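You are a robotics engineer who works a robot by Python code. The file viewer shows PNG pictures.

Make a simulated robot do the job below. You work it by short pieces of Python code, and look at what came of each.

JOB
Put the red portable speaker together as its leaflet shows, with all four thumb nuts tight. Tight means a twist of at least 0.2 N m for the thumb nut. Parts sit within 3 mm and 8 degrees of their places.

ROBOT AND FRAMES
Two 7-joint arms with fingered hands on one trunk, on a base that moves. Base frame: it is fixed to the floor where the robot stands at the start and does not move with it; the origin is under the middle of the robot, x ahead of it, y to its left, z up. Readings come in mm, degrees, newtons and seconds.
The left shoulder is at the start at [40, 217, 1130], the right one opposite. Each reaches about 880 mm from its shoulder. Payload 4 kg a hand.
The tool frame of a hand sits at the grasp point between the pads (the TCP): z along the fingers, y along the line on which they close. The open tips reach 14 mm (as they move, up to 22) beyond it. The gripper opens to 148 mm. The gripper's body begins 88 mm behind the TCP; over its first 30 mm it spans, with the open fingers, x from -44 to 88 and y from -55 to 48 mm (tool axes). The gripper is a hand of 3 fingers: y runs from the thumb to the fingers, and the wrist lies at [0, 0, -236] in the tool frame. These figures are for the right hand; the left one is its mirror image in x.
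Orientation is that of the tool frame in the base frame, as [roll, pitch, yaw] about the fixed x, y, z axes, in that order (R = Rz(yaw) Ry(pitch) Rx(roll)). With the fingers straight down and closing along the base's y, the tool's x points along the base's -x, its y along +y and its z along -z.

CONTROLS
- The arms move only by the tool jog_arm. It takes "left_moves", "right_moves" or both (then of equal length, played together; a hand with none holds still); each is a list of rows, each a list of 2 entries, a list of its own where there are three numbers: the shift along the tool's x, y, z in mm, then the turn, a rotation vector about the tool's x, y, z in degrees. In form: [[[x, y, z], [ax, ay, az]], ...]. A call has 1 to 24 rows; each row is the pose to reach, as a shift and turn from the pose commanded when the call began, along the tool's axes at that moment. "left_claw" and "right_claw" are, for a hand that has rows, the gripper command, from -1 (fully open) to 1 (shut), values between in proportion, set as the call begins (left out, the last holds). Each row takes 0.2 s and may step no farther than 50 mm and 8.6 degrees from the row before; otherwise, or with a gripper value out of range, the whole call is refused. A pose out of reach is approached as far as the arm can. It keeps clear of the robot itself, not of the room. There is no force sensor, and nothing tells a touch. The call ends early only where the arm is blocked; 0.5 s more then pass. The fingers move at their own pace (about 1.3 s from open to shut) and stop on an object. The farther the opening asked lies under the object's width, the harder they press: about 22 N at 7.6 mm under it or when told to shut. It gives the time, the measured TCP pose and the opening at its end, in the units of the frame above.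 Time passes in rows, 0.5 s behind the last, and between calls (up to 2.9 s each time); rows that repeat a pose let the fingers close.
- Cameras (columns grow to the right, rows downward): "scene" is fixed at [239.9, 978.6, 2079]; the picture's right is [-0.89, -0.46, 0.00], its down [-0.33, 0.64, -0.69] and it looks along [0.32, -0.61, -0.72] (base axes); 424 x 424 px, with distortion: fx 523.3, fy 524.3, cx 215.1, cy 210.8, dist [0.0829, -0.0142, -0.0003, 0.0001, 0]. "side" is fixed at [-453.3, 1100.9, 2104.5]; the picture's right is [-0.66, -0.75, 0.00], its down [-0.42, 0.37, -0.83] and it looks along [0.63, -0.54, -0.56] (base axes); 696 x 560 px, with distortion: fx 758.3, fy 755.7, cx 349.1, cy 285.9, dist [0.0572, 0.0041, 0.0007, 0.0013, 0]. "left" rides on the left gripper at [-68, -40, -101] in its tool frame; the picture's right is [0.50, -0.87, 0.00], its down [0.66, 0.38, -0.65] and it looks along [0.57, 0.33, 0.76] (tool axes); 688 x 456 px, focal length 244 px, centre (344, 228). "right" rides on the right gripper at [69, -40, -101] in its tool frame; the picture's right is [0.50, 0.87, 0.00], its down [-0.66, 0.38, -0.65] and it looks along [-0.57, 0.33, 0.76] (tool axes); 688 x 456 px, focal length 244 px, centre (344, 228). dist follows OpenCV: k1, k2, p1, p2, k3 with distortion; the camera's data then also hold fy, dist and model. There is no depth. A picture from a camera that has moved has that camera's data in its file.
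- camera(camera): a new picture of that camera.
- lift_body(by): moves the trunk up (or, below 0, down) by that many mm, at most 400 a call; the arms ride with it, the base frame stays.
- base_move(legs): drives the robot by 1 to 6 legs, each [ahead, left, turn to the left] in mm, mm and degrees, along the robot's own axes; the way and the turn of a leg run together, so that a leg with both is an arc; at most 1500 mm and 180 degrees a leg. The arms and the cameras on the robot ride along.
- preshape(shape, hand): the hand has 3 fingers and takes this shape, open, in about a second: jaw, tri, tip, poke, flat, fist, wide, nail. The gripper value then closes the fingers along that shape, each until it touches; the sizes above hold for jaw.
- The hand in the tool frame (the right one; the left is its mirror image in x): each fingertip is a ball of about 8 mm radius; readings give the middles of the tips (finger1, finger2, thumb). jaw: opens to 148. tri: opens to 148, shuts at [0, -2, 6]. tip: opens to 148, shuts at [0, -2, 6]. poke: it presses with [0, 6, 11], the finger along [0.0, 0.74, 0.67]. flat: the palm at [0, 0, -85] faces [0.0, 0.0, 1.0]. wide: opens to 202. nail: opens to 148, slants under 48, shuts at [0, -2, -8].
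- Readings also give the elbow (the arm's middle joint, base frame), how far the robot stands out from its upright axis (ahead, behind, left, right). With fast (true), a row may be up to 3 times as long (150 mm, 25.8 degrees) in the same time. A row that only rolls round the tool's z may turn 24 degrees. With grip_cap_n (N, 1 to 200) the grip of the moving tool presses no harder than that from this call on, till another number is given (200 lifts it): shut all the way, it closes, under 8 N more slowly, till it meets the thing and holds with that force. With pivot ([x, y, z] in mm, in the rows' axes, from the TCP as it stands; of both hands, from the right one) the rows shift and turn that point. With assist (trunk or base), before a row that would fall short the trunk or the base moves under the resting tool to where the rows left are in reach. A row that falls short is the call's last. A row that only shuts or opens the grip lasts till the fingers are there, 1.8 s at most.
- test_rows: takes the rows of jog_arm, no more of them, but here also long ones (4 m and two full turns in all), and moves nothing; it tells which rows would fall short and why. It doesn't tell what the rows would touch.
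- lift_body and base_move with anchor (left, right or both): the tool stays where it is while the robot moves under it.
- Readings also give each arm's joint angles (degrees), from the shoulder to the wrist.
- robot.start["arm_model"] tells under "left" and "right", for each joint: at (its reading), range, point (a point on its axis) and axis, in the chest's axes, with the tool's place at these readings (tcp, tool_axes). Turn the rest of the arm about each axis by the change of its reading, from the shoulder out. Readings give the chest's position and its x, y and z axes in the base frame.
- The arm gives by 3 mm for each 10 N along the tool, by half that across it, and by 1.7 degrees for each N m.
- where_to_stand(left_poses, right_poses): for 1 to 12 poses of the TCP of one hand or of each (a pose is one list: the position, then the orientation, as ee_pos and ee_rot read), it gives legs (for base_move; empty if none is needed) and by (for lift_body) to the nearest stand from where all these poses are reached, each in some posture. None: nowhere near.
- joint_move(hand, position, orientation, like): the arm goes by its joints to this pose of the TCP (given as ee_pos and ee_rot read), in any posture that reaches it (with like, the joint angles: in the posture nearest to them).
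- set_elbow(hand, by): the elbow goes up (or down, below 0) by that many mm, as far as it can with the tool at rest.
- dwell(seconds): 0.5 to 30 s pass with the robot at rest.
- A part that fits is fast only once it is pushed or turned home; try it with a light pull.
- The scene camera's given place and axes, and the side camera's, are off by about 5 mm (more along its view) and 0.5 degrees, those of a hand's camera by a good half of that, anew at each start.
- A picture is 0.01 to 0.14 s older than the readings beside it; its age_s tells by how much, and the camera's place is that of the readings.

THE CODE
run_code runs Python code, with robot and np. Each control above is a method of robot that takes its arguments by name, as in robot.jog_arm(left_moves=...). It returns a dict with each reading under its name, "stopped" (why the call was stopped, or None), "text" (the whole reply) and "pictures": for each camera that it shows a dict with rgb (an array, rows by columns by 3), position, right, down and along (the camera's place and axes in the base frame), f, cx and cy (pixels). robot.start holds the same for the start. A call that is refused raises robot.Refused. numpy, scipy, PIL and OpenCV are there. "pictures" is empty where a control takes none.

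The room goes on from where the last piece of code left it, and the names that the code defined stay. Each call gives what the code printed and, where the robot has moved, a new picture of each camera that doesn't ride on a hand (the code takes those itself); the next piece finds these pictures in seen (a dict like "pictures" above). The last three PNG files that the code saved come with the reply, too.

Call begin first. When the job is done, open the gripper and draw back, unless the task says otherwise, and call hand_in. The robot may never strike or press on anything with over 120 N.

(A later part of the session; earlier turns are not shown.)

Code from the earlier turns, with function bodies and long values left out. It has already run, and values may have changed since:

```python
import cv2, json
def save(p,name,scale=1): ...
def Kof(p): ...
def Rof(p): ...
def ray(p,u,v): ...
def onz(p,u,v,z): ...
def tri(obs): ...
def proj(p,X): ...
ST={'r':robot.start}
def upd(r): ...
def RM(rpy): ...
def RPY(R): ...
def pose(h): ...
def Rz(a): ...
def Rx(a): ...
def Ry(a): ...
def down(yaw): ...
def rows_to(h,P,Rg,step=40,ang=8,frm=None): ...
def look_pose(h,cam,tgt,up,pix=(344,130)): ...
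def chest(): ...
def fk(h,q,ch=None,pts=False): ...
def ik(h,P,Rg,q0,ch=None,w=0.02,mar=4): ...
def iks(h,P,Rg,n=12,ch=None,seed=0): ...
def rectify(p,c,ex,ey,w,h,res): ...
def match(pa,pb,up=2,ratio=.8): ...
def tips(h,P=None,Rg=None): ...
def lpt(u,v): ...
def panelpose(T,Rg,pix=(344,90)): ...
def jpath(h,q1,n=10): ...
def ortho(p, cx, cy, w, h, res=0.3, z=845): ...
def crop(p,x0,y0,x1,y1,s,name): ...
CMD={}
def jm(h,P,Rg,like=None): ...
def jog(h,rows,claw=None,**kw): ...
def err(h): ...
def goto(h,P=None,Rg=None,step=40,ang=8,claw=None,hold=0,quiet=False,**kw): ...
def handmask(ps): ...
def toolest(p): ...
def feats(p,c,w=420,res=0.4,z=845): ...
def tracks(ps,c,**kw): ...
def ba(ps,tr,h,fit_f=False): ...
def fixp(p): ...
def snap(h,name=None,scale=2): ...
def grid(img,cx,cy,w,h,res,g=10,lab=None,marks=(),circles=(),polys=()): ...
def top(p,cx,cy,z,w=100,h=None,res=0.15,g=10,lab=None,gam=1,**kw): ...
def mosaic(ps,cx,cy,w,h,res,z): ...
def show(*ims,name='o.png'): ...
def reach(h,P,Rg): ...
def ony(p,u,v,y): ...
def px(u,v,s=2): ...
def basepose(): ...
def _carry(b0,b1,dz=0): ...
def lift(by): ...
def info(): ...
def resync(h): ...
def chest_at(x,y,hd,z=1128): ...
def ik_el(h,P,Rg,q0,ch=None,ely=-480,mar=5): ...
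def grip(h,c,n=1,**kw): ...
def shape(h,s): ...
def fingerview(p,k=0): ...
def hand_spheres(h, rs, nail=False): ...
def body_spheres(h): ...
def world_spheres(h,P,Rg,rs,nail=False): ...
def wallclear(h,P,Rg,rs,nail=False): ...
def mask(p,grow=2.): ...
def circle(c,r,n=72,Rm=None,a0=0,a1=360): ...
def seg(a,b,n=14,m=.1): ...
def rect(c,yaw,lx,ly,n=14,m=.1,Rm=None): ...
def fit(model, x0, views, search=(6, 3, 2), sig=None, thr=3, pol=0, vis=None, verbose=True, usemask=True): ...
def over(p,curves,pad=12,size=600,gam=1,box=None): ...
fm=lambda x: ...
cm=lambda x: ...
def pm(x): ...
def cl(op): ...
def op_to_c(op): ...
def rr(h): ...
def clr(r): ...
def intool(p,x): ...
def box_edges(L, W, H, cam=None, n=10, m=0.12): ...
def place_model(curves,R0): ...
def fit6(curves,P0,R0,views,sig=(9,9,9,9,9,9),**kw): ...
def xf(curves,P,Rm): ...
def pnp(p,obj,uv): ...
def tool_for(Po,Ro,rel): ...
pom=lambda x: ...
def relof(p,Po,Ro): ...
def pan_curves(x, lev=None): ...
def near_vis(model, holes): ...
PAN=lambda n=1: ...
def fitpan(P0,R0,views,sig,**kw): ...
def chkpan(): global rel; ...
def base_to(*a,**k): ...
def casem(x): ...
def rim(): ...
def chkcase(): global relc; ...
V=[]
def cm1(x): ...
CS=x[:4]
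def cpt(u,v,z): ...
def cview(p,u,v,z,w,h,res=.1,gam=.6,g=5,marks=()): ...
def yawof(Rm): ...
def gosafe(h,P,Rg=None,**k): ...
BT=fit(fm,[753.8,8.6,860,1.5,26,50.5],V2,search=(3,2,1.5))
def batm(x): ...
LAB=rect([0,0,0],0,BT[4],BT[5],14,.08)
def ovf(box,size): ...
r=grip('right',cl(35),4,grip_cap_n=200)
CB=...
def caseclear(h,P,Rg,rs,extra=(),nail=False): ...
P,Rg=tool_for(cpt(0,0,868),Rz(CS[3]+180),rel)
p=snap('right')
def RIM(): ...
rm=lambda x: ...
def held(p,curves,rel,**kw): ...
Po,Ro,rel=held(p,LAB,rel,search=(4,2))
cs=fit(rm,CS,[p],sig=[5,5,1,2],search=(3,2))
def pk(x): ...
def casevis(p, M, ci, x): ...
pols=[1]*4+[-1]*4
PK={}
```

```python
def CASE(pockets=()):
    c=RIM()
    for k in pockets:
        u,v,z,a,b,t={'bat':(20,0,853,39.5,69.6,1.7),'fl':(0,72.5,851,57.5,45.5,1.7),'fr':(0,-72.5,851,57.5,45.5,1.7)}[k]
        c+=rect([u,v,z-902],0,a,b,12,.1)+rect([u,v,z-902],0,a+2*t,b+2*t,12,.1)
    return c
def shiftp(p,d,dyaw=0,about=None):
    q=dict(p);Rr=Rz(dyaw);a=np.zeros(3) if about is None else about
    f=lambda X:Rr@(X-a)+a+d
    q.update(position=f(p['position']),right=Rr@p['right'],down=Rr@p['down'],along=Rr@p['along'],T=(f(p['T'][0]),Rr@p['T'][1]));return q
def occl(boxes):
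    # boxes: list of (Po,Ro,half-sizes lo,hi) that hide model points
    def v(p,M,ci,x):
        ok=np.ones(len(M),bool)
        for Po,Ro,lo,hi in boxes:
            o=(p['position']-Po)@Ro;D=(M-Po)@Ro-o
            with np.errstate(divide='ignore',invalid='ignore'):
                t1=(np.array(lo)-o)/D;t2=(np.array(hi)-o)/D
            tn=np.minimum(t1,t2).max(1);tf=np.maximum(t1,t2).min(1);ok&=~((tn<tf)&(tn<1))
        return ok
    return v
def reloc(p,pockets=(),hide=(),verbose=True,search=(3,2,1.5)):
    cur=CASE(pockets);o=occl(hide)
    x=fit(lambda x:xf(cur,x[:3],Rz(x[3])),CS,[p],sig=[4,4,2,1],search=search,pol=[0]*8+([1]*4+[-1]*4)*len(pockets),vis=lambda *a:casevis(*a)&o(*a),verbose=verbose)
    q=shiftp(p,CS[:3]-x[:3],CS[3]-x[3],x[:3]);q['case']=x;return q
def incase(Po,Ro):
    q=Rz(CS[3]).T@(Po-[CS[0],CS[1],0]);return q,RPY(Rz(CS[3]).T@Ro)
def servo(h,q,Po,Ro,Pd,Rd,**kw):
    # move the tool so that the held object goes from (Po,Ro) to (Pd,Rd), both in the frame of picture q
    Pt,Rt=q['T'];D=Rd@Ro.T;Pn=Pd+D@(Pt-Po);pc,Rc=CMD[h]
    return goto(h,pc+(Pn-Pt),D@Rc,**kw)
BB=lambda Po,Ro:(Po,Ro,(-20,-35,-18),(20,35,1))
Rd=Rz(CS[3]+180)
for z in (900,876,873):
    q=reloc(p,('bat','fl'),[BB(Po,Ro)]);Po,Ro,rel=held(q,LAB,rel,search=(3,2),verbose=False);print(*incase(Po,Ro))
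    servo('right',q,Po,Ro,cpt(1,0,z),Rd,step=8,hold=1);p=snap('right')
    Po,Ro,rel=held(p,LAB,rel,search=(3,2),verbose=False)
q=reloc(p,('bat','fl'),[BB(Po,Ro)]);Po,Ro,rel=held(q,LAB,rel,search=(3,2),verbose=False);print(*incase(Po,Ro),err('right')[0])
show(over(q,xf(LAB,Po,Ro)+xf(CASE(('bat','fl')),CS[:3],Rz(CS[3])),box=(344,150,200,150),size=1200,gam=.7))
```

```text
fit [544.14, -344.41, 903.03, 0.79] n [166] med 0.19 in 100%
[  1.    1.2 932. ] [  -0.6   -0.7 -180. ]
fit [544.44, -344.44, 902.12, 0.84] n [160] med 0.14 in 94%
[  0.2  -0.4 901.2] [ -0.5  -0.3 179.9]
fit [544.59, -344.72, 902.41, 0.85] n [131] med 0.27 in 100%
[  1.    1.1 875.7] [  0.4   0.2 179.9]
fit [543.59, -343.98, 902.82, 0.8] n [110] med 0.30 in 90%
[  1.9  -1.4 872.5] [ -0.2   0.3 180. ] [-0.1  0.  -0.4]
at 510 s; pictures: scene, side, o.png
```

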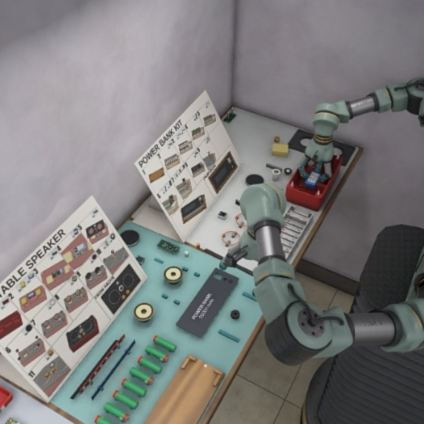

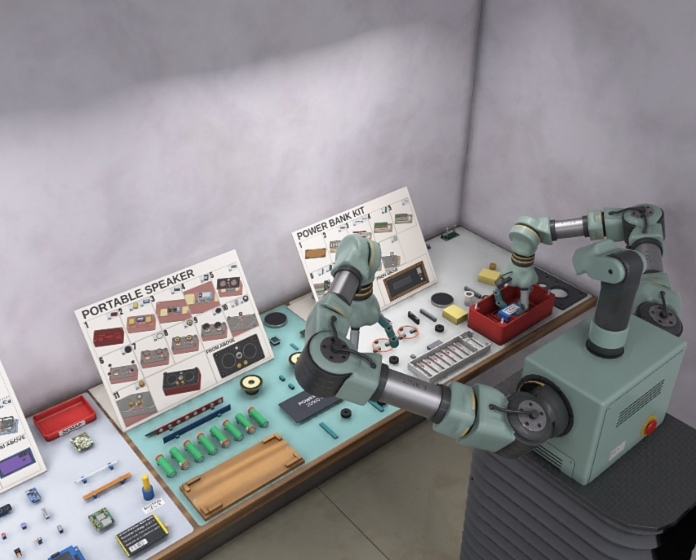

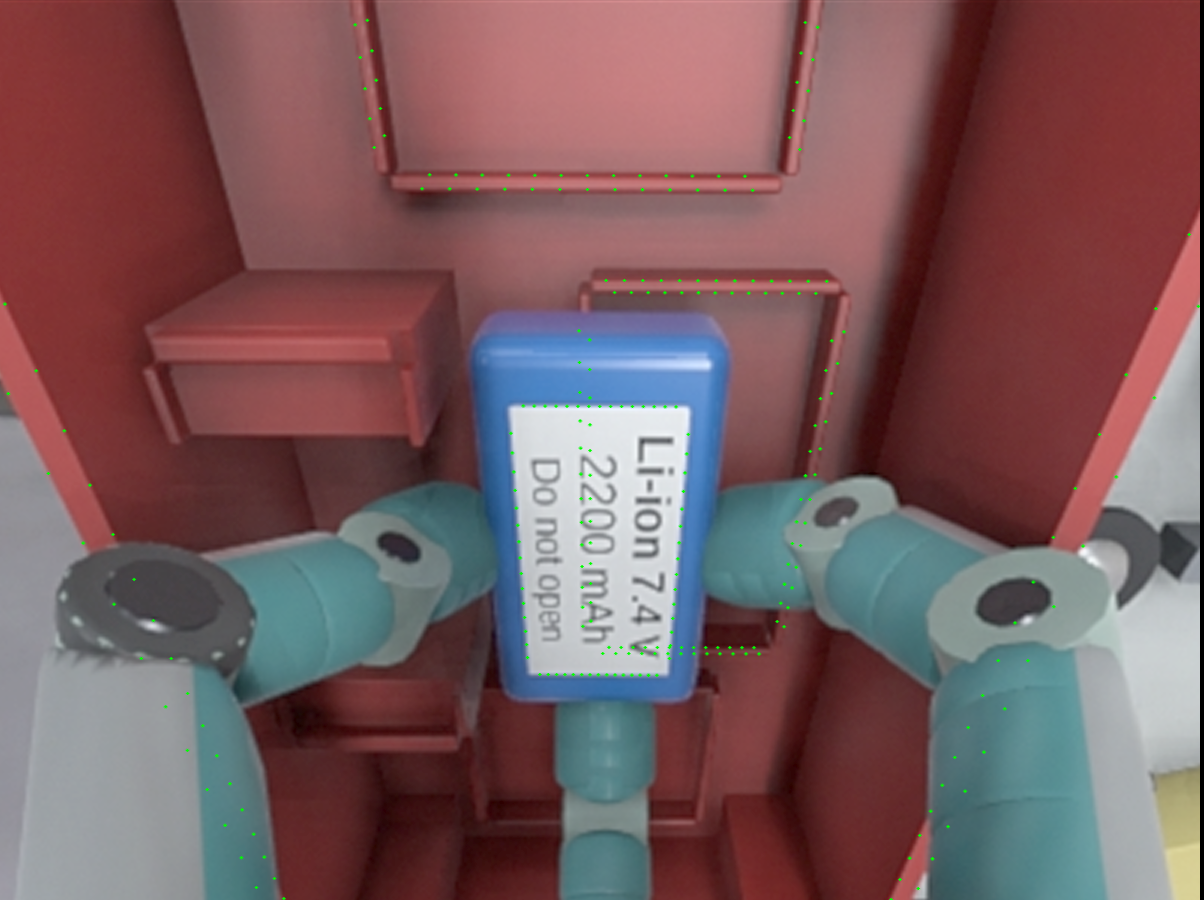

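```python
def meas():
    global Po,Ro,rel,q
    p=snap('right');Po,Ro,rel=held(p,LAB,rel,search=(3,2),verbose=False)
    q=reloc(p,('bat','fl'),[BB(Po,Ro)],verbose=False);Po,Ro,rel=held(q,LAB,rel,search=(3,2),verbose=False)
    print(np.round(incase(Po,Ro)[0],2).tolist(),incase(Po,Ro)[1],'true-cmd',np.round(q['T'][0]-CMD['right'][0],2).tolist(),'read-cmd',err('right')[0],'rel',np.round(rel[0],2).tolist())
meas();upd(robot.dwell(seconds=1));meas()
for d in ([0,.5,0],[0,.5,0],[0,.5,0],[0,-.5,0],[0,0,2],[0,0,-2],[-.5,0,0],[-.5,0,0]):
    goto('right',CMD['right'][0]+d,hold=1);print(d,end=' ');meas()
```

```text
[1.87, -1.42, 872.51] [ -0.2   0.3 180. ] true-cmd [1.21, 0.49, -0.82] read-cmd [-0.1  0.  -0.4] rel [12.71, -8.68, -0.36]
[1.61, -1.12, 872.51] [   0.3    0.3 -180. ] true-cmd [1.17, 0.52, -0.78] read-cmd [-0.1  0.  -0.4] rel [12.83, -9.01, -0.33]
[0, 0.5, 0] [0.88, -0.21, 872.62] [  0.1   0.5 180. ] true-cmd [0.43, 0.95, -0.7] read-cmd [-0.3 -0.1 -0.4] rel [12.8, -9.02, -0.35]
[0, 0.5, 0] [0.89, -0.26, 872.67] [  0.1   0.5 180. ] true-cmd [0.45, 0.39, -0.65] read-cmd [-0.3 -0.6 -0.3] rel [12.8, -9.02, -0.34]
[0, 0.5, 0] [0.22, 0.63, 872.8] [  0.1   0.5 180. ] true-cmd [-0.23, 0.77, -0.5] read-cmd [ 0.1  0.8 -0.4] rel [12.8, -9.03, -0.35]
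[0, -0.5, 0] [0.18, 0.61, 872.91] [  0.1   0.6 179.9] true-cmd [-0.28, 1.25, -0.39] read-cmd [ 0.1  1.3 -0.3] rel [12.8, -9.02, -0.33]
[0, 0, 2] [0.01, 0.47, 874.96] [   0.1    0.6 -180. ] true-cmd [-0.42, 1.11, -0.35] read-cmd [-0.   0.3 -0.1] rel [12.8, -9.02, -0.33]
[0, 0, -2] [0.13, -0.41, 873.46] [  0.1   0.5 180. ] true-cmd [-0.31, 0.22, 0.13] read-cmd [-0.4 -0.7  0.9] rel [12.81, -9.03, -0.35]
[-0.5, 0, 0] [-0.41, 0.44, 872.56] [   0.1    0.4 -180. ] true-cmd [-0.35, 1.07, -0.75] read-cmd [-0.3 -0.2  0.2] rel [12.81, -9.03, -0.34]
[-0.5, 0, 0] [-0.48, 0.5, 872.51] [   0.2    0.3 -180. ] true-cmd [0.07, 1.12, -0.78] read-cmd [ 0.1 -0.2  0.2] rel [12.82, -9.03, -0.31]
at 516 s; pictures: scene, side
```

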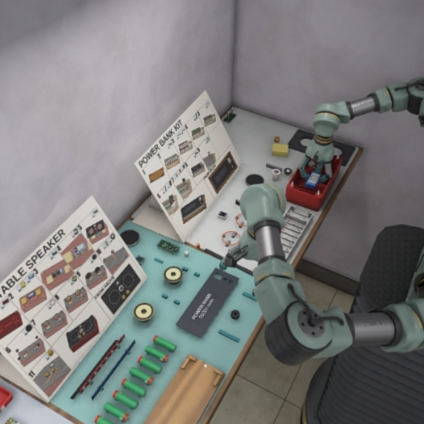

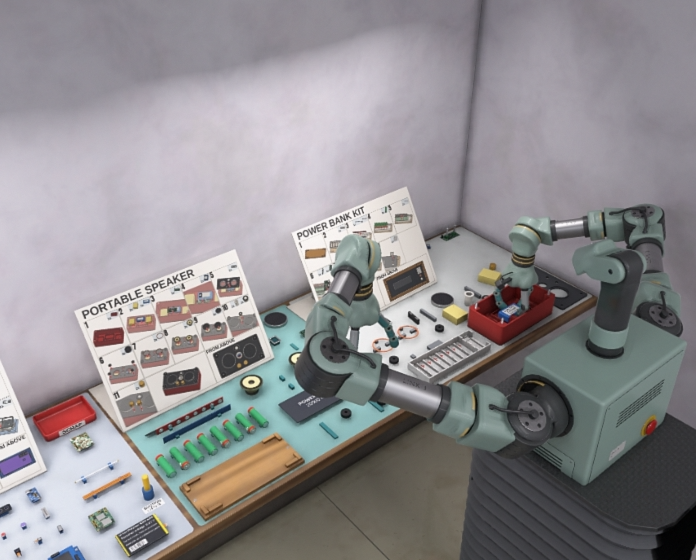

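```python
servo('right',q,Po,Ro,cpt(.5,0,870),Rd,step=2,hold=1);meas()
r=grip('right',clr(32),3);print(r['right_fingertips'])
goto('right',CMD['right'][0]+[0,0,12],step=3);goto('right',CMD['right'][0]+[0,0,50],step=15)
p=snap('right');q=reloc(p,('fl',));CS=np.array([*q['case'][:2],902,q['case'][3]]) if np.linalg.norm(q['case'][:2]-CS[:2])>2 else CS
show(over(p,xf(LAB,cpt(0,0,870),Rd),box=(344,170,130,100),size=1000,gam=.7))
```

```text
[0.19, 0.53, 872.12] [  0.4  -0.3 179.9] true-cmd [-0.09, 1.53, 1.28] read-cmd [0.2 1.  1.8] rel [12.83, -9.24, -0.48]
[[25.2, 14.4, 5.0], [-21.7, 11.9, 3.8], [-0.3, -30.6, 4.7]]
fit [544.3, -345.16, 901.93, 0.67] n [118] med 0.18 in 97%
at 520 s; pictures: scene, side, o.png
```

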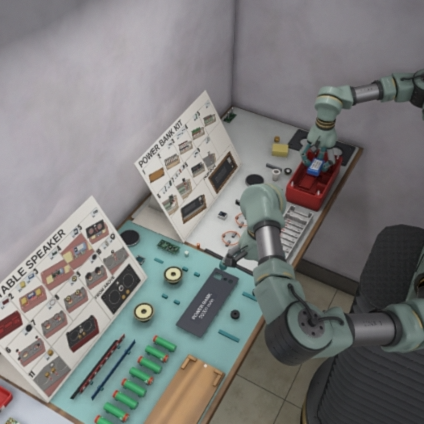

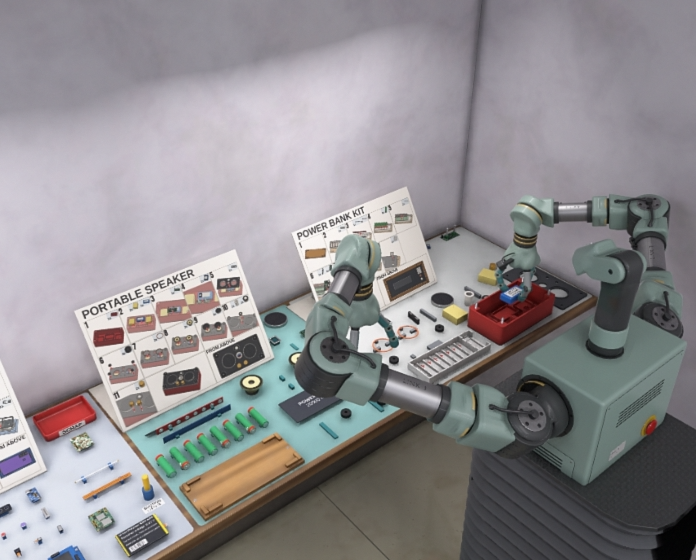

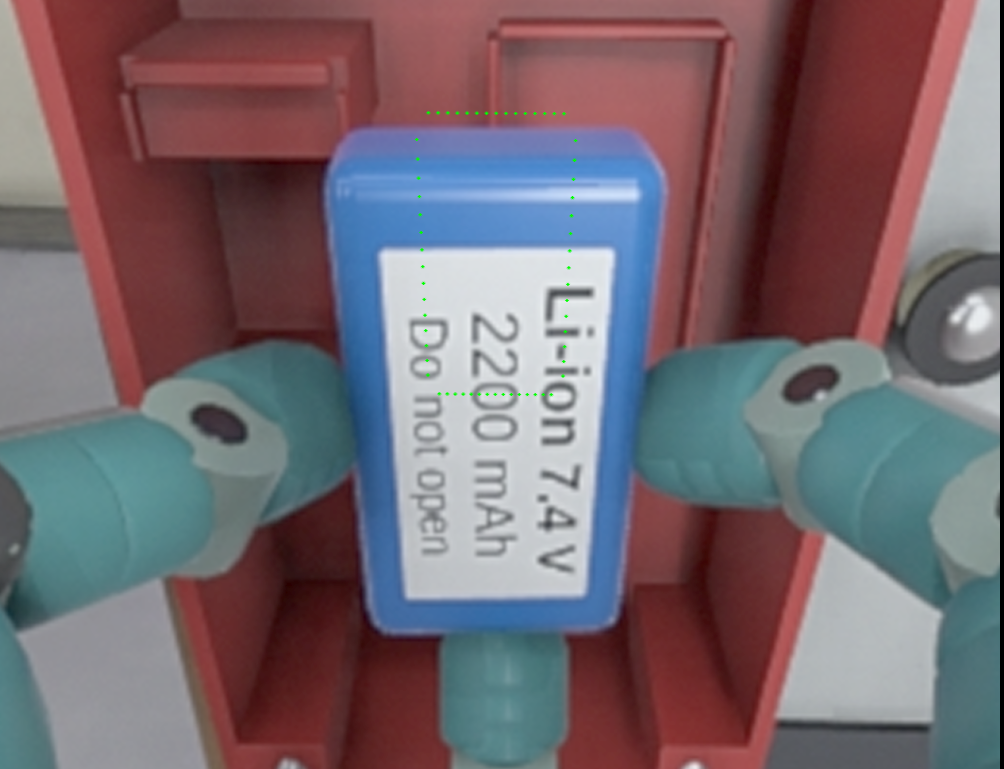

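```python
meas();servo('right',q,Po,Ro,cpt(.5,0,890),Rd,step=10,hold=1);meas()
servo('right',q,Po,Ro,cpt(.5,0,874),Rd,step=5,hold=1);meas()
servo('right',q,Po,Ro,cpt(.7,0,871.5),Rd,step=2,hold=1);meas()
for r_ in (33.5,35.5):
    r=grip('right',clr(r_),3);print(r['right_opening'],rr('right'))
    if rr('right')[0].min()>r_-1.5: break
p=snap('right');show(over(p,xf(LAB,Po,Ro),box=(344,170,200,130),size=1000,gam=.7))
```

```text
[0.81, 1.13, 933.25] [  0.6  -2.3 179.9] true-cmd [0.43, 1.91, -0.5] read-cmd [-0.7  1.1 -0.4] rel [13.12, -9.24, -1.38]
[0.16, 0.04, 889.39] [   0.2    1.  -179.4] true-cmd [0.14, 1.64, -0.61] read-cmd [-0.8  0.2 -0.6] rel [13.33, -9.45, -0.86]
[0.9, -1.6, 873.78] [ -0.3   0.1 179.9] true-cmd [0.33, 0.37, -1.37] read-cmd [ 0.2 -0.7 -0.5] rel [13.21, -9.07, -1.32]
[1.15, -0.28, 872.34] [  0.4  -1.  179.7] true-cmd [0.48, 0.24, -0.06] read-cmd [ 0.4 -0.  -0.4] rel [13.19, -8.78, -0.9]
50.2 (array([28.3, 25.8, 30.9]), array([4.4, 3.9, 4.6]))
53.1 (array([31. , 27.5, 32.4]), array([4.4, 3.6, 4.9]))
at 527 s; pictures: scene, side, o.png
```

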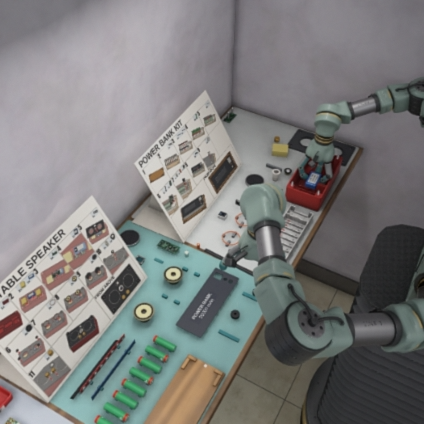

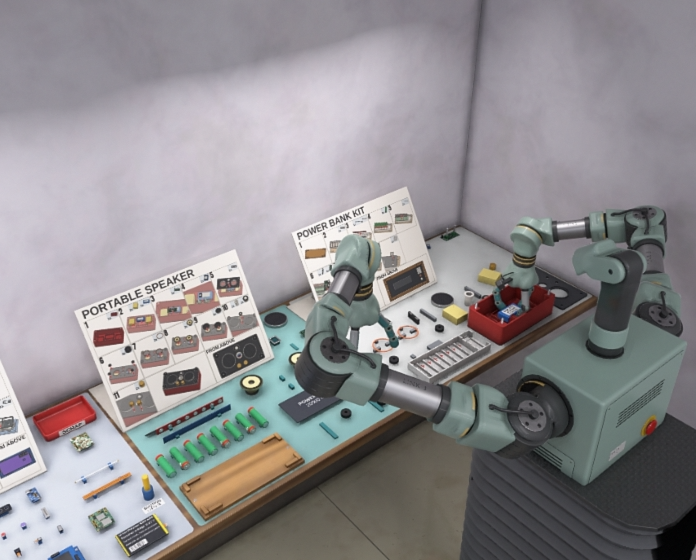

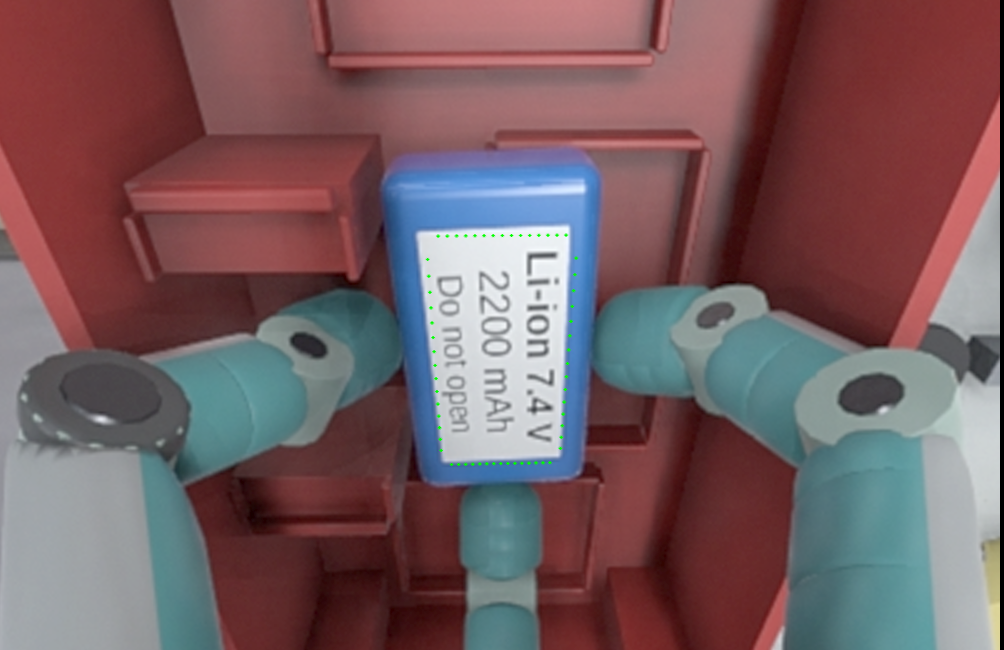

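```python
for r_ in (37.5,39.5,41.5):
    r=grip('right',clr(r_),3);print(r_,r['right_opening'],rr('right'));meas();print('case',q['case'])
    if rr('right')[0].min()>31.5: break
p=snap('right');show(over(q,xf(LAB,Po,Ro),box=(344,170,200,130),size=1000,gam=.7))
```

```text
37.5 55.4 (array([35. , 36.7, 36.9]), array([6.2, 6.4, 5.7]))
[-1.29, 4.75, 880.23] [  -6.6   -3.4 -177.5] true-cmd [-1.11, 0.01, -0.54] read-cmd [-1.8 -0.2  0. ] rel [17.6, -12.14, -9.08]
case [ 545.1 -343.3  902.5    0.8]
at 529 s; pictures: scene, side, o.png
```

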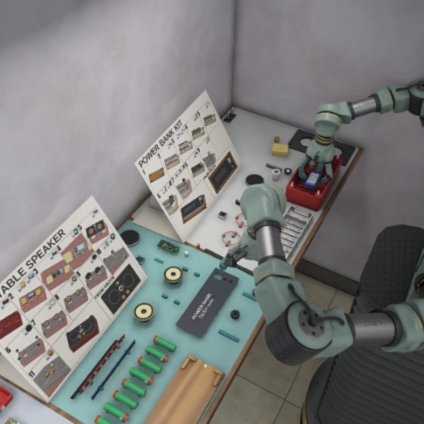

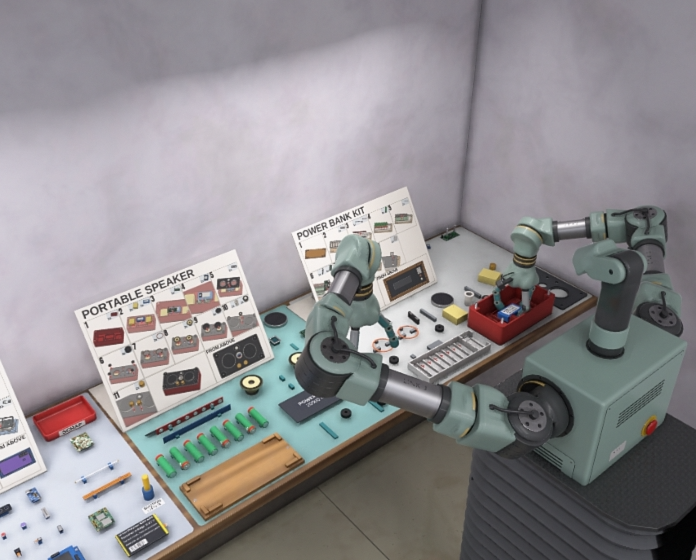

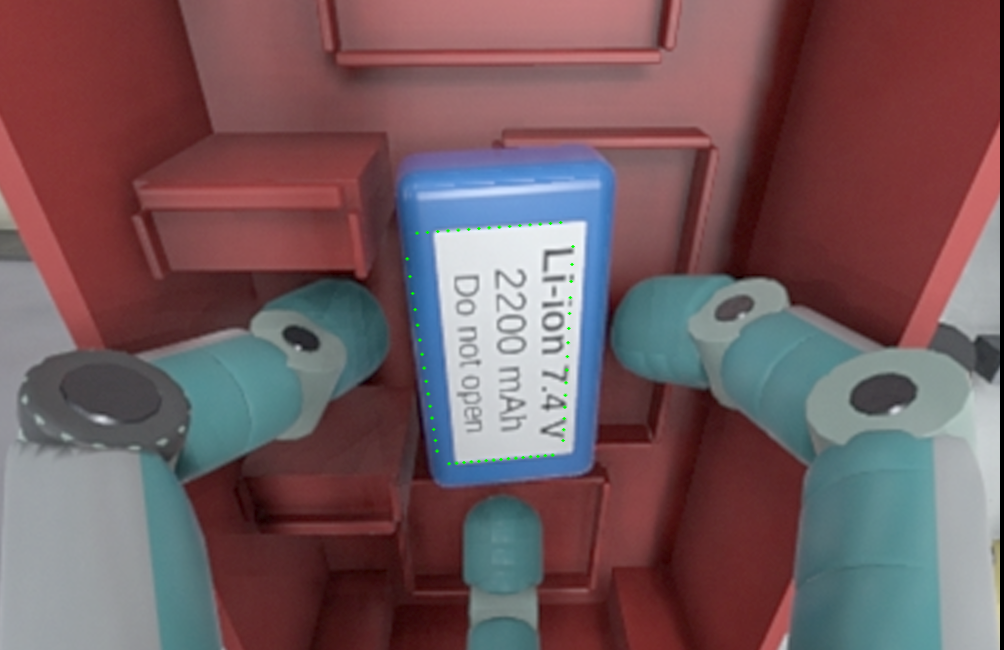

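```python
goto('right',CMD['right'][0]+[-1,0,12],step=4);goto('right',CMD['right'][0]+[0,0,45],step=15)
def findlab(q,tilt=0):
    # white label corners by threshold
    im=q['rgb'].astype(int);m=((im.min(2)>120)&(np.ptp(im,axis=2)<28)).astype(np.uint8)
    c=proj(q,cpt(8,0,868));n,l,st,ce=cv2.connectedComponentsWithStats(cv2.morphologyEx(m,cv2.MORPH_CLOSE,np.ones((3,3),np.uint8)))
    k=min([i for i in range(1,n) if st[i,4]>400],key=lambda i:np.linalg.norm(ce[i]-c))
    hull=cv2.convexHull(np.argwhere(l==k)[:,::-1].astype(np.int32));ap=cv2.approxPolyN(hull.astype(np.float32),4).reshape(4,2) if hasattr(cv2,'approxPolyN') else cv2.approxPolyDP(hull,4,True).reshape(-1,2)
    W=np.array([onz(q,*a,868) for a in ap]);W=(W-W.mean(0))@Rd
    obj=[(np.sign(w[0])*BT[4]/2,np.sign(w[1])*BT[5]/2,0) for w in W]
    Po,Ro=pnp(q,obj,ap);return fit6(LAB,Po,Ro,[q],search=(3,2),verbose=False)
p=snap('right');q=reloc(p,('fl',));Po,Ro=findlab(q);print(*incase(Po,Ro))
show(over(q,xf(LAB,Po,Ro),box=(344,150,130,100),size=1000,gam=.7))
```

```text
fit [543.66, -344.33, 902.06, 0.12] n [78] med 0.34 in 82%
[  6.    1.3 872.2] [   0.2   -6.2 -177.9]
at 532 s; pictures: scene, side, o.png
```

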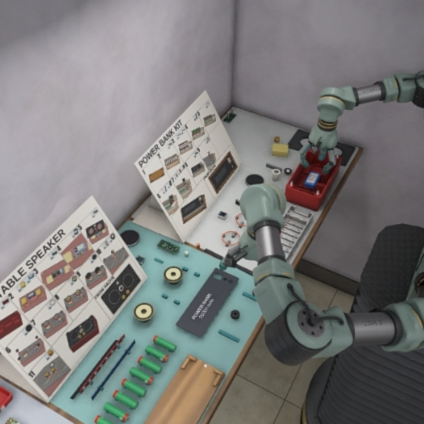

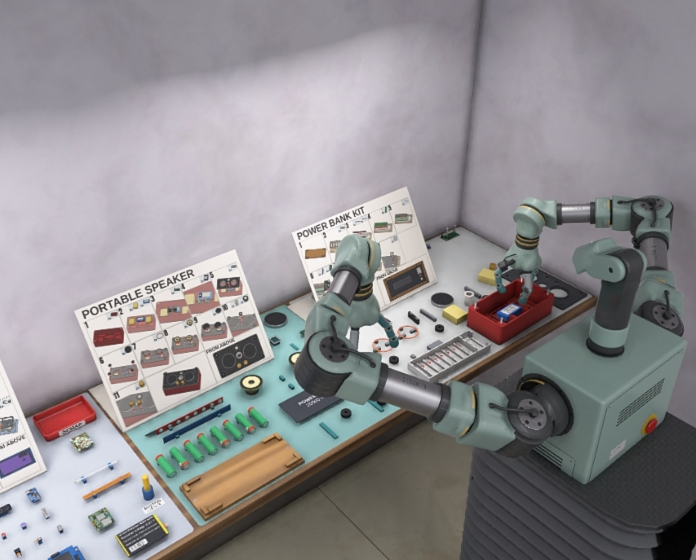

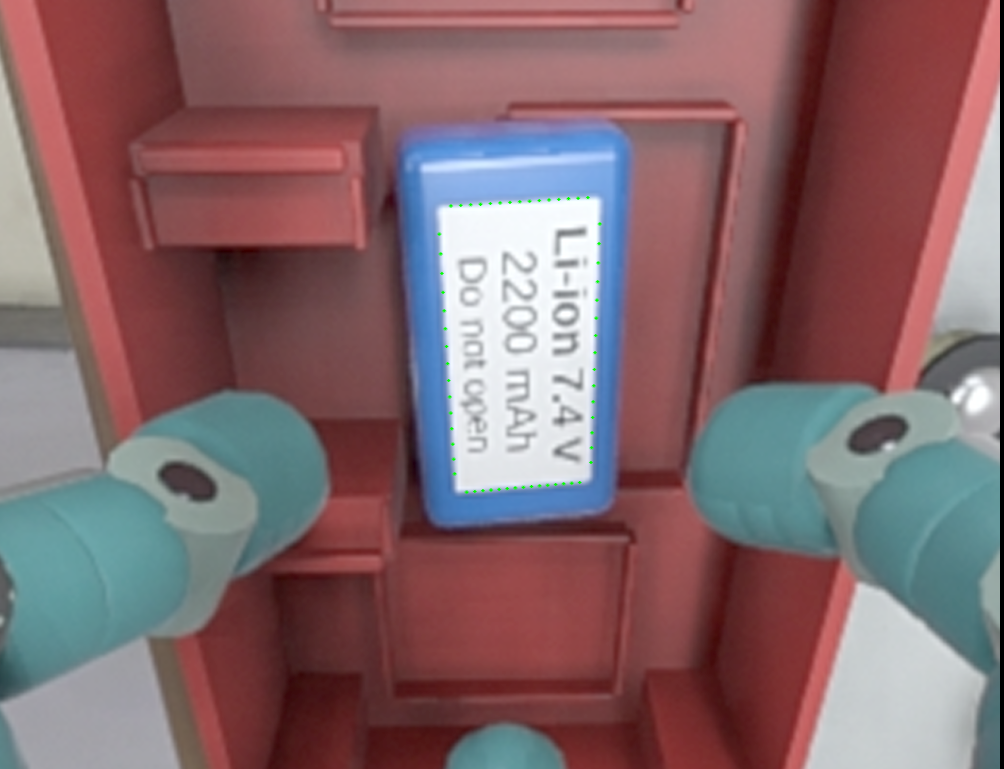

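```python
def recase(views,pockets=(),hide=()):
    global CS
    cur=CASE(pockets);o=occl(hide)
    x=fit(lambda x:xf(cur,x[:3],Rz(x[3])),CS,views,sig=[9,9,2,3],search=(5,3,2,1.5),pol=[0]*8+([1]*4+[-1]*4)*len(pockets),vis=lambda *a:casevis(*a)&o(*a))
    CS=np.array([x[0],x[1],902,x[3]])
gosafe('right',cpt(10,-10,950),down(140),claw=clr(70));pa=snap('right')
gosafe('right',cpt(10,10,950),down(30));pb=snap('right')
recase([pa,pb],('fl','fr'),[BB(Po,Ro)]);Rd=Rz(CS[3]+180)
q=reloc(pb,('fr',));Po,Ro=findlab(q);print(*incase(Po,Ro))
u,v=incase(Po,Ro)[0][:2]
Rg=down(30+CS[3]);print(caseclear('right',cpt(24,0,878),Rg,10))
goto('right',cpt(u+4,v,900),Rg,claw=clr(11),step=15);goto('right',cpt(u+4,v,888),step=4,hold=1)
goto('right',cpt(u+4,v,884),step=1.5,hold=1);print(err('right')[0])
p=snap('right');q=reloc(p,('fr',));show(over(q,xf(LAB,Po,Ro),box=(344,170,130,100),size=900,gam=.7))
```

```text
fit [546.35, -343.79, 902.83, 0.71] n [261, 234] med 0.28 in 95%
fit [546.88, -343.56, 901.88, 0.71] n [160] med 0.22 in 100%
[  2.7   1.2 872.1] [  -0.8   -5.6 -178.5]
{'wall_u': 6.6, 'wall_v': 65.8, 'ped': 24.7, 'post': 47.3, 'stud': 50.2, 'floor': 18.0}
goto err [-0.2 -0.2  4. ] [0.1 0.2 0.1]
[-0.2 -0.2  4. ]
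fit [547.08, -342.71, 902.3, 0.82] n [146] med 0.15 in 95%
at 543 s; pictures: scene, side, o.png
```

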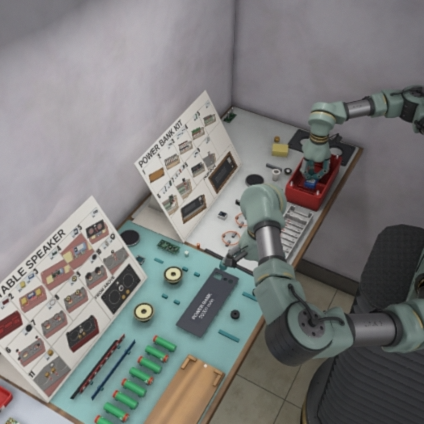

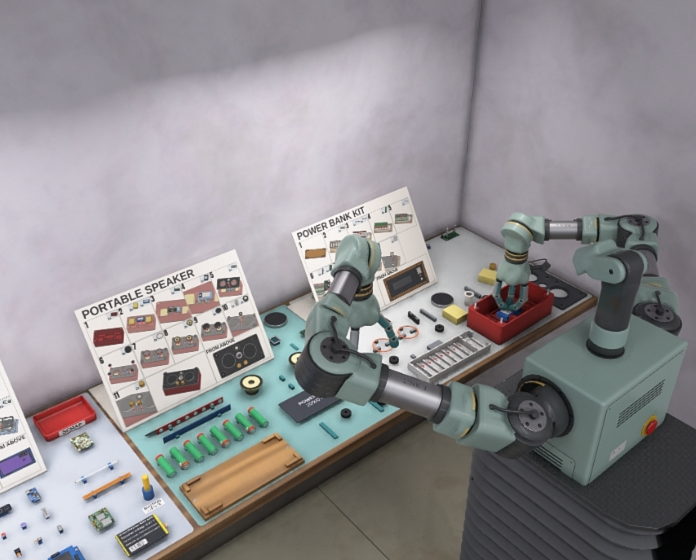

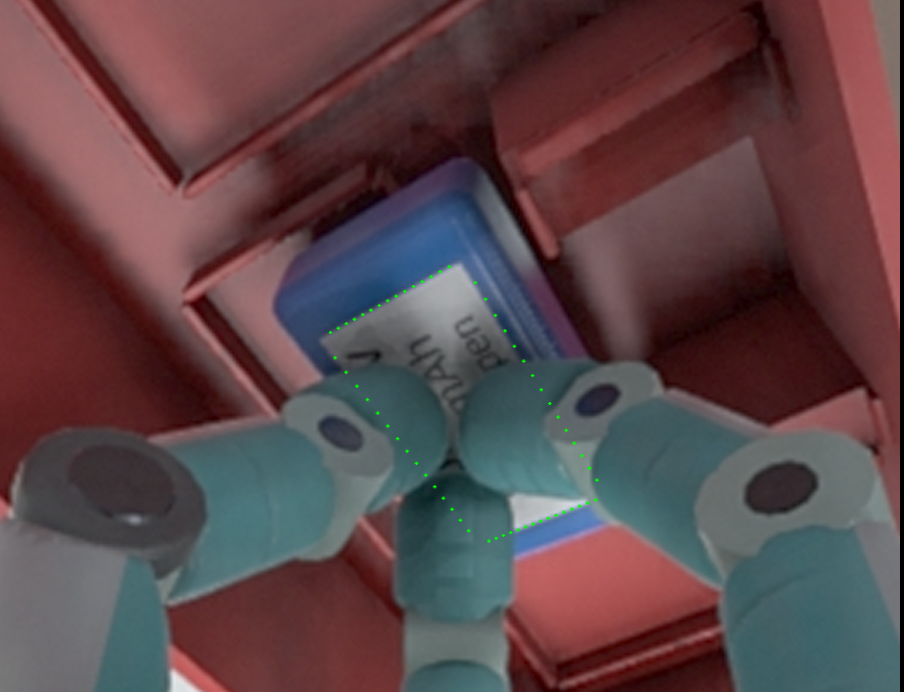

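```python
def bat_now():
    global Po,Ro,q
    p=snap('right');q=reloc(p,('fr',),verbose=False)
    cur=LAB;Po,Ro=fit6(cur,Po,Ro,[q],search=(7,4,2),pol=-1,verbose=False);print(*incase(Po,Ro),'case',q['case'][:2],'err',err('right')[0])
goto('right',cpt(u+4,v,886.3),step=1.5,hold=1,quiet=True)
for du,dv in((0,-1.5),(4,-1.5),(8,-1.5)):
    goto('right',cpt(u+4+du,v+dv,886.3),step=1.5,hold=1,quiet=True);bat_now()
show(over(q,xf(LAB,Po,Ro),box=(344,170,130,100),size=900,gam=.7))
```

```text
[  1.6   1.7 871.6] [  -1.1   -3.6 -178. ] case [ 547.4 -342.3] err [0.3 1.5 2.3]
[  5.4   0.6 871.5] [  -0.6   -7.  -179.6] case [ 546.  -343.7] err [-1.   0.4  2.4]
[  5.1   1.  868.3] [  3.4 -16.6 178.3] case [ 546.8 -343.3] err [0.5 0.5 0.1]
at 547 s; pictures: scene, side, o.png
```

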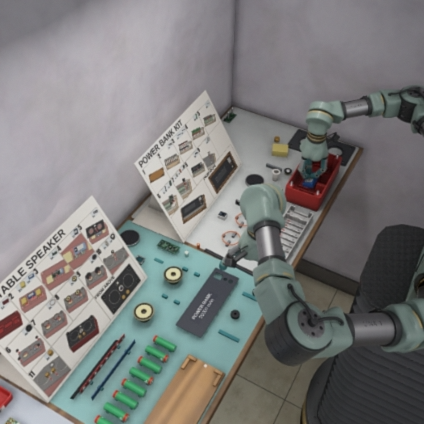

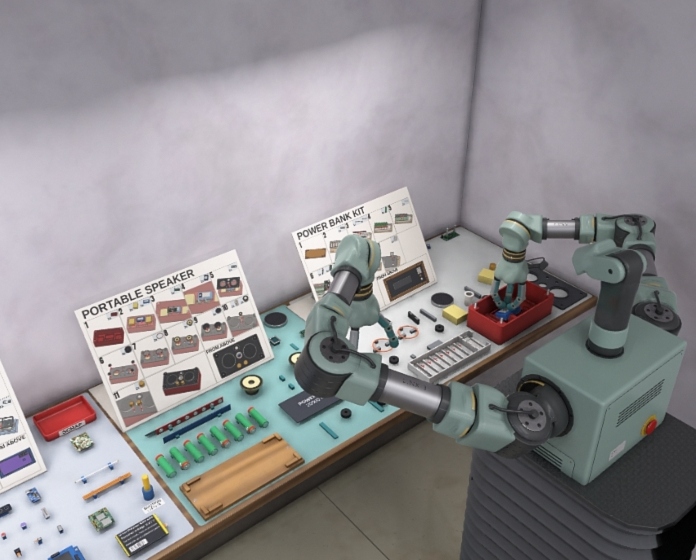

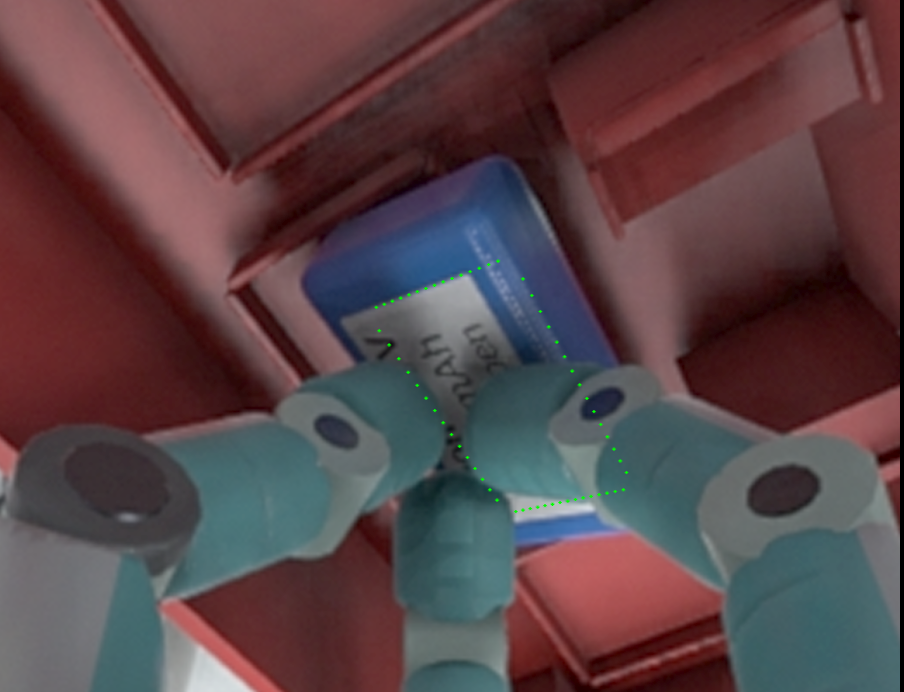

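```python
goto('right',CMD['right'][0]+[0,0,15],step=5);goto('right',cpt(10,15,930),claw=clr(45),step=20,hold=2)
p=snap('right');q=reloc(p,('fr',));Po,Ro=findlab(q);print(*incase(Po,Ro))
for cn in([19,0,-18],[-19,0,-18],[19,0,0],[-19,0,0]): print(cn,incase(Po+Ro@cn,Ro)[0])
show(over(q,xf(LAB,Po,Ro),box=(344,170,130,100),size=900,gam=.7))
```

```text
fit [547.15, -344.01, 902.53, 0.8] n [126] med 0.17 in 98%
[ 12.3   0.2 868.9] [  0.1 -29.3 180. ]
[19, 0, -18] [-13.1   0.2 862.6]
[-19, 0, -18] [ 20.1   0.2 843.9]
[19, 0, 0] [ -4.3   0.2 878.2]
[-19, 0, 0] [ 28.9   0.2 859.6]
at 549 s; pictures: scene, side, o.png
```

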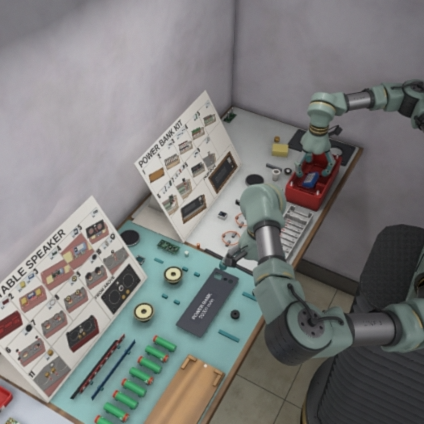

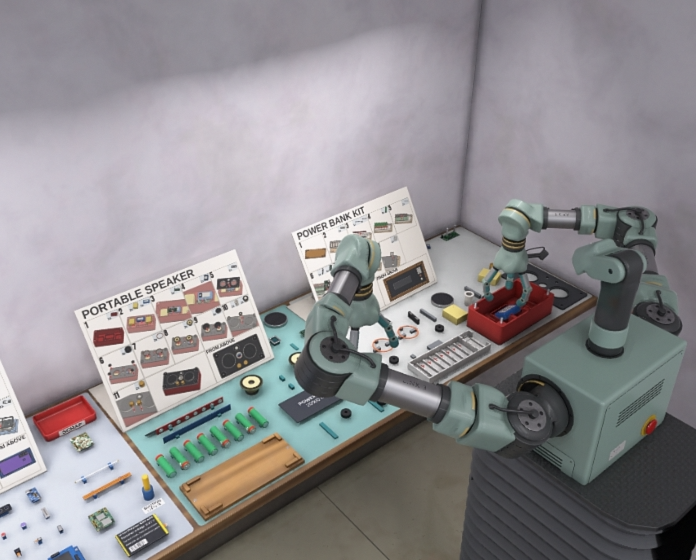

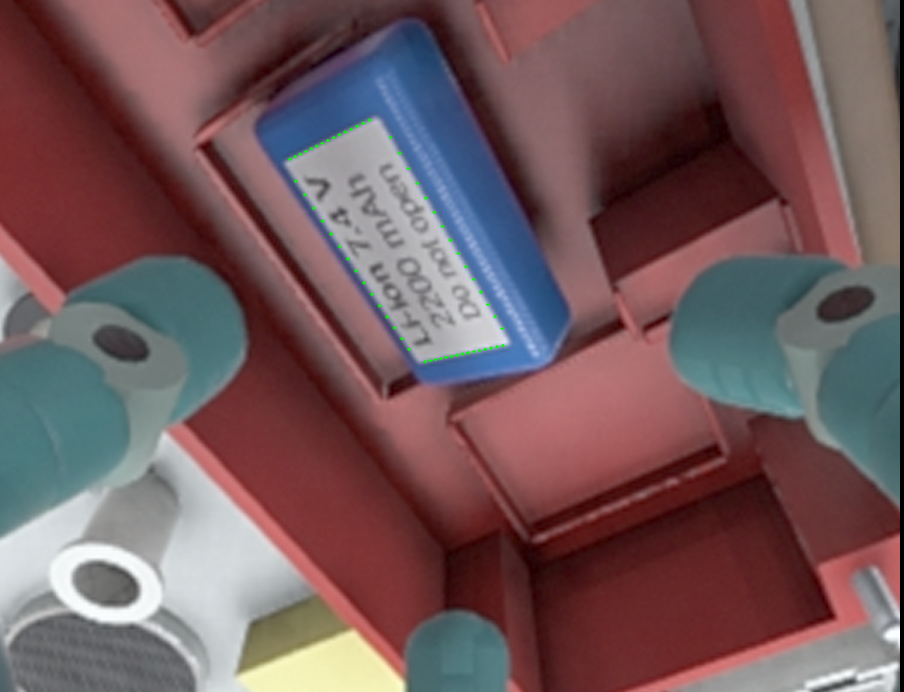

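```python
Rg=down(30+CS[3]);print(caseclear('right',cpt(-20,0,880),Rg,6),caseclear('right',cpt(-7,0,871),Rg,6))
goto('right',cpt(-20,0,915),Rg,claw=clr(8.5),step=15,hold=4,grip_cap_n=200);goto('right',cpt(-21,0,890),step=8);goto('right',cpt(-20.5,0,880),step=3)
goto('right',cpt(-13,0,874.5),step=1.5,hold=1);p=snap('right');o1=over(p,[cpt(0,0,868)[None]],box=(344,170,130,100),size=800,gam=.7);print(err('right')[0])
goto('right',cpt(-8.5,0,871),step=1,hold=2);p=snap('right');print(err('right')[0])
show(o1,over(p,xf(LAB,cpt(20,0,863.5),Rd),box=(344,170,130,100),size=800,gam=.7))
```

```text
{'wall_u': -0.4, 'wall_v': 68.9, 'ped': 5.8, 'post': 61.2, 'stud': 54.3, 'floor': 20.0} {'wall_u': 2.7, 'wall_v': 64.1, 'ped': 13.2, 'post': 53.6, 'stud': 44.7, 'floor': 11.0}
[0.1 0.3 1. ]
[-0.5 -0.2  0.4]
at 557 s; pictures: scene, side, o.png
```

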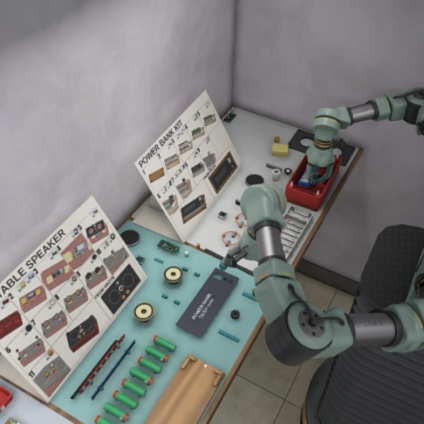

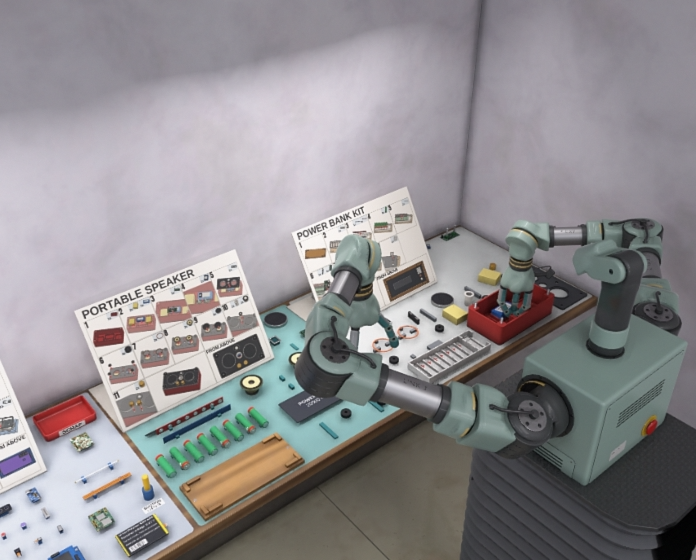

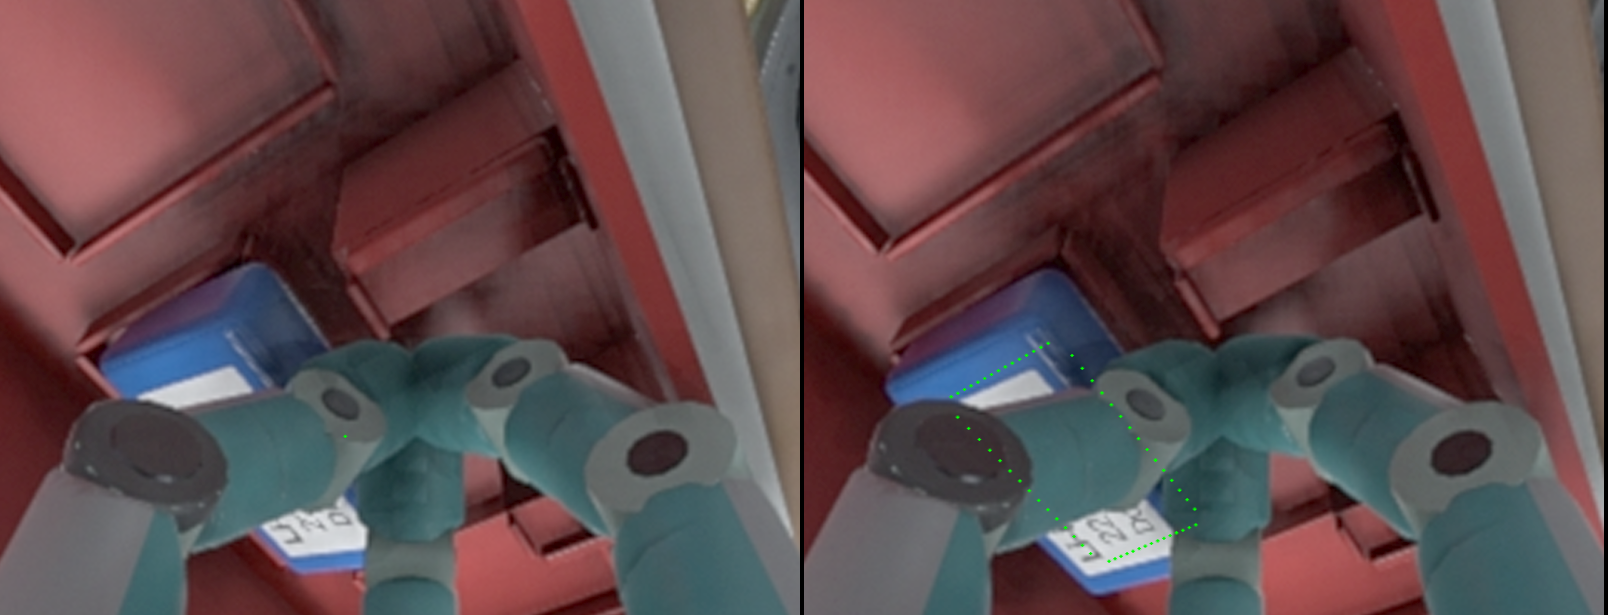

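```python
goto('right',cpt(-12,0,873),step=2);goto('right',cpt(-14,0,895),step=8);goto('right',cpt(10,15,935),claw=clr(45),step=20,hold=3)
p=snap('right');q=reloc(p,('fr',));Po,Ro=findlab(q);print(*incase(Po,Ro))
show(over(q,xf(LAB,Po,Ro),box=(344,170,130,100),size=900,gam=.7))
```

```text
fit [546.06, -343.84, 901.45, 0.87] n [130] med 0.23 in 98%
[ 23.3  -0.2 867.8] [ -0.1  -9.7 179.9]
at 561 s; pictures: scene, side, o.png
```

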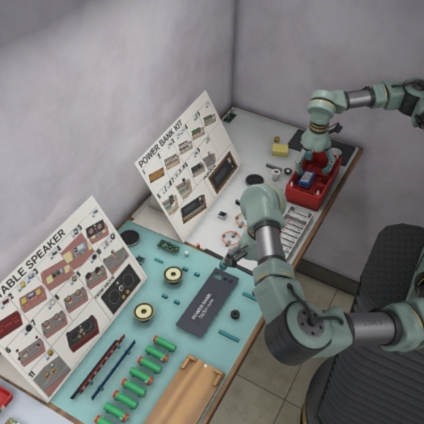

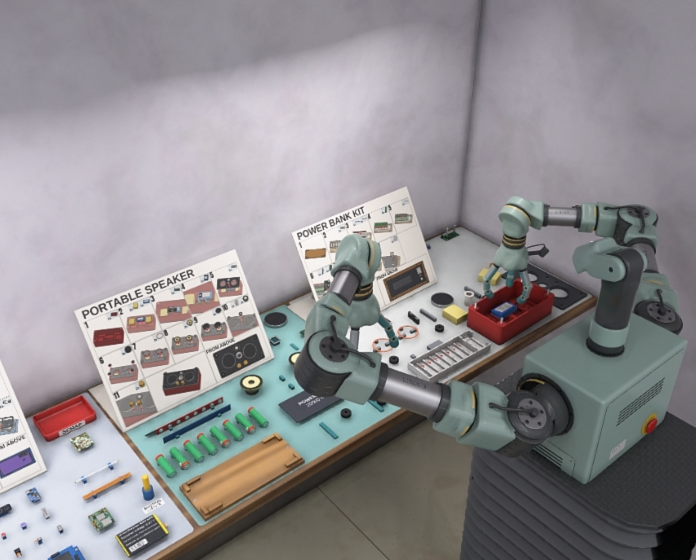

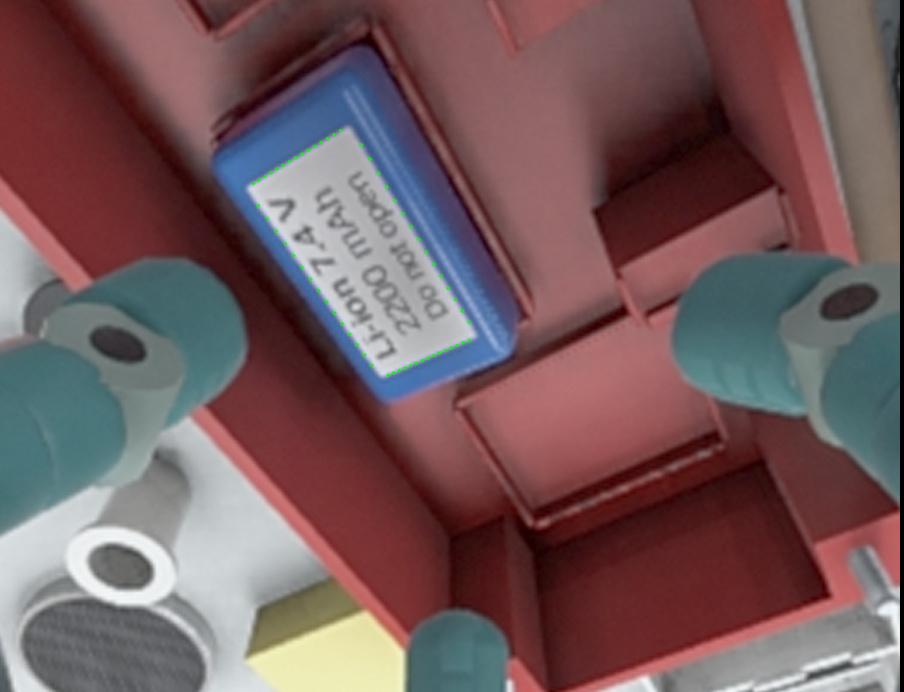

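```python
goto('right',cpt(12,0,910),Rg,claw=clr(8.5),step=15,hold=5);goto('right',cpt(12,0,889),step=6)
for z in (884,881,878.5):
    goto('right',cpt(12,0,z),step=1.5,hold=1,quiet=True);e=err('right')[0];print(z,e)
    if e[2]>3.5: break
goto('right',cpt(12,0,895),step=6);goto('right',cpt(10,15,935),claw=clr(45),step=20,hold=3)
p=snap('right');q=reloc(p,('fr',));Po,Ro=findlab(q);print(*incase(Po,Ro))
show(over(q,xf(LAB,Po,Ro),box=(344,170,130,100),size=700,gam=.7))
```

```text
884 [ 0.6 -0.2  2.7]
881 [0.6 0.1 5.5]
fit [546.77, -343.25, 902.11, 0.78] n [127] med 0.20 in 100%
[ 23.1  -0.3 868.1] [ -0.1  -9.5 180. ]
at 569 s; pictures: scene, side, o.png
```

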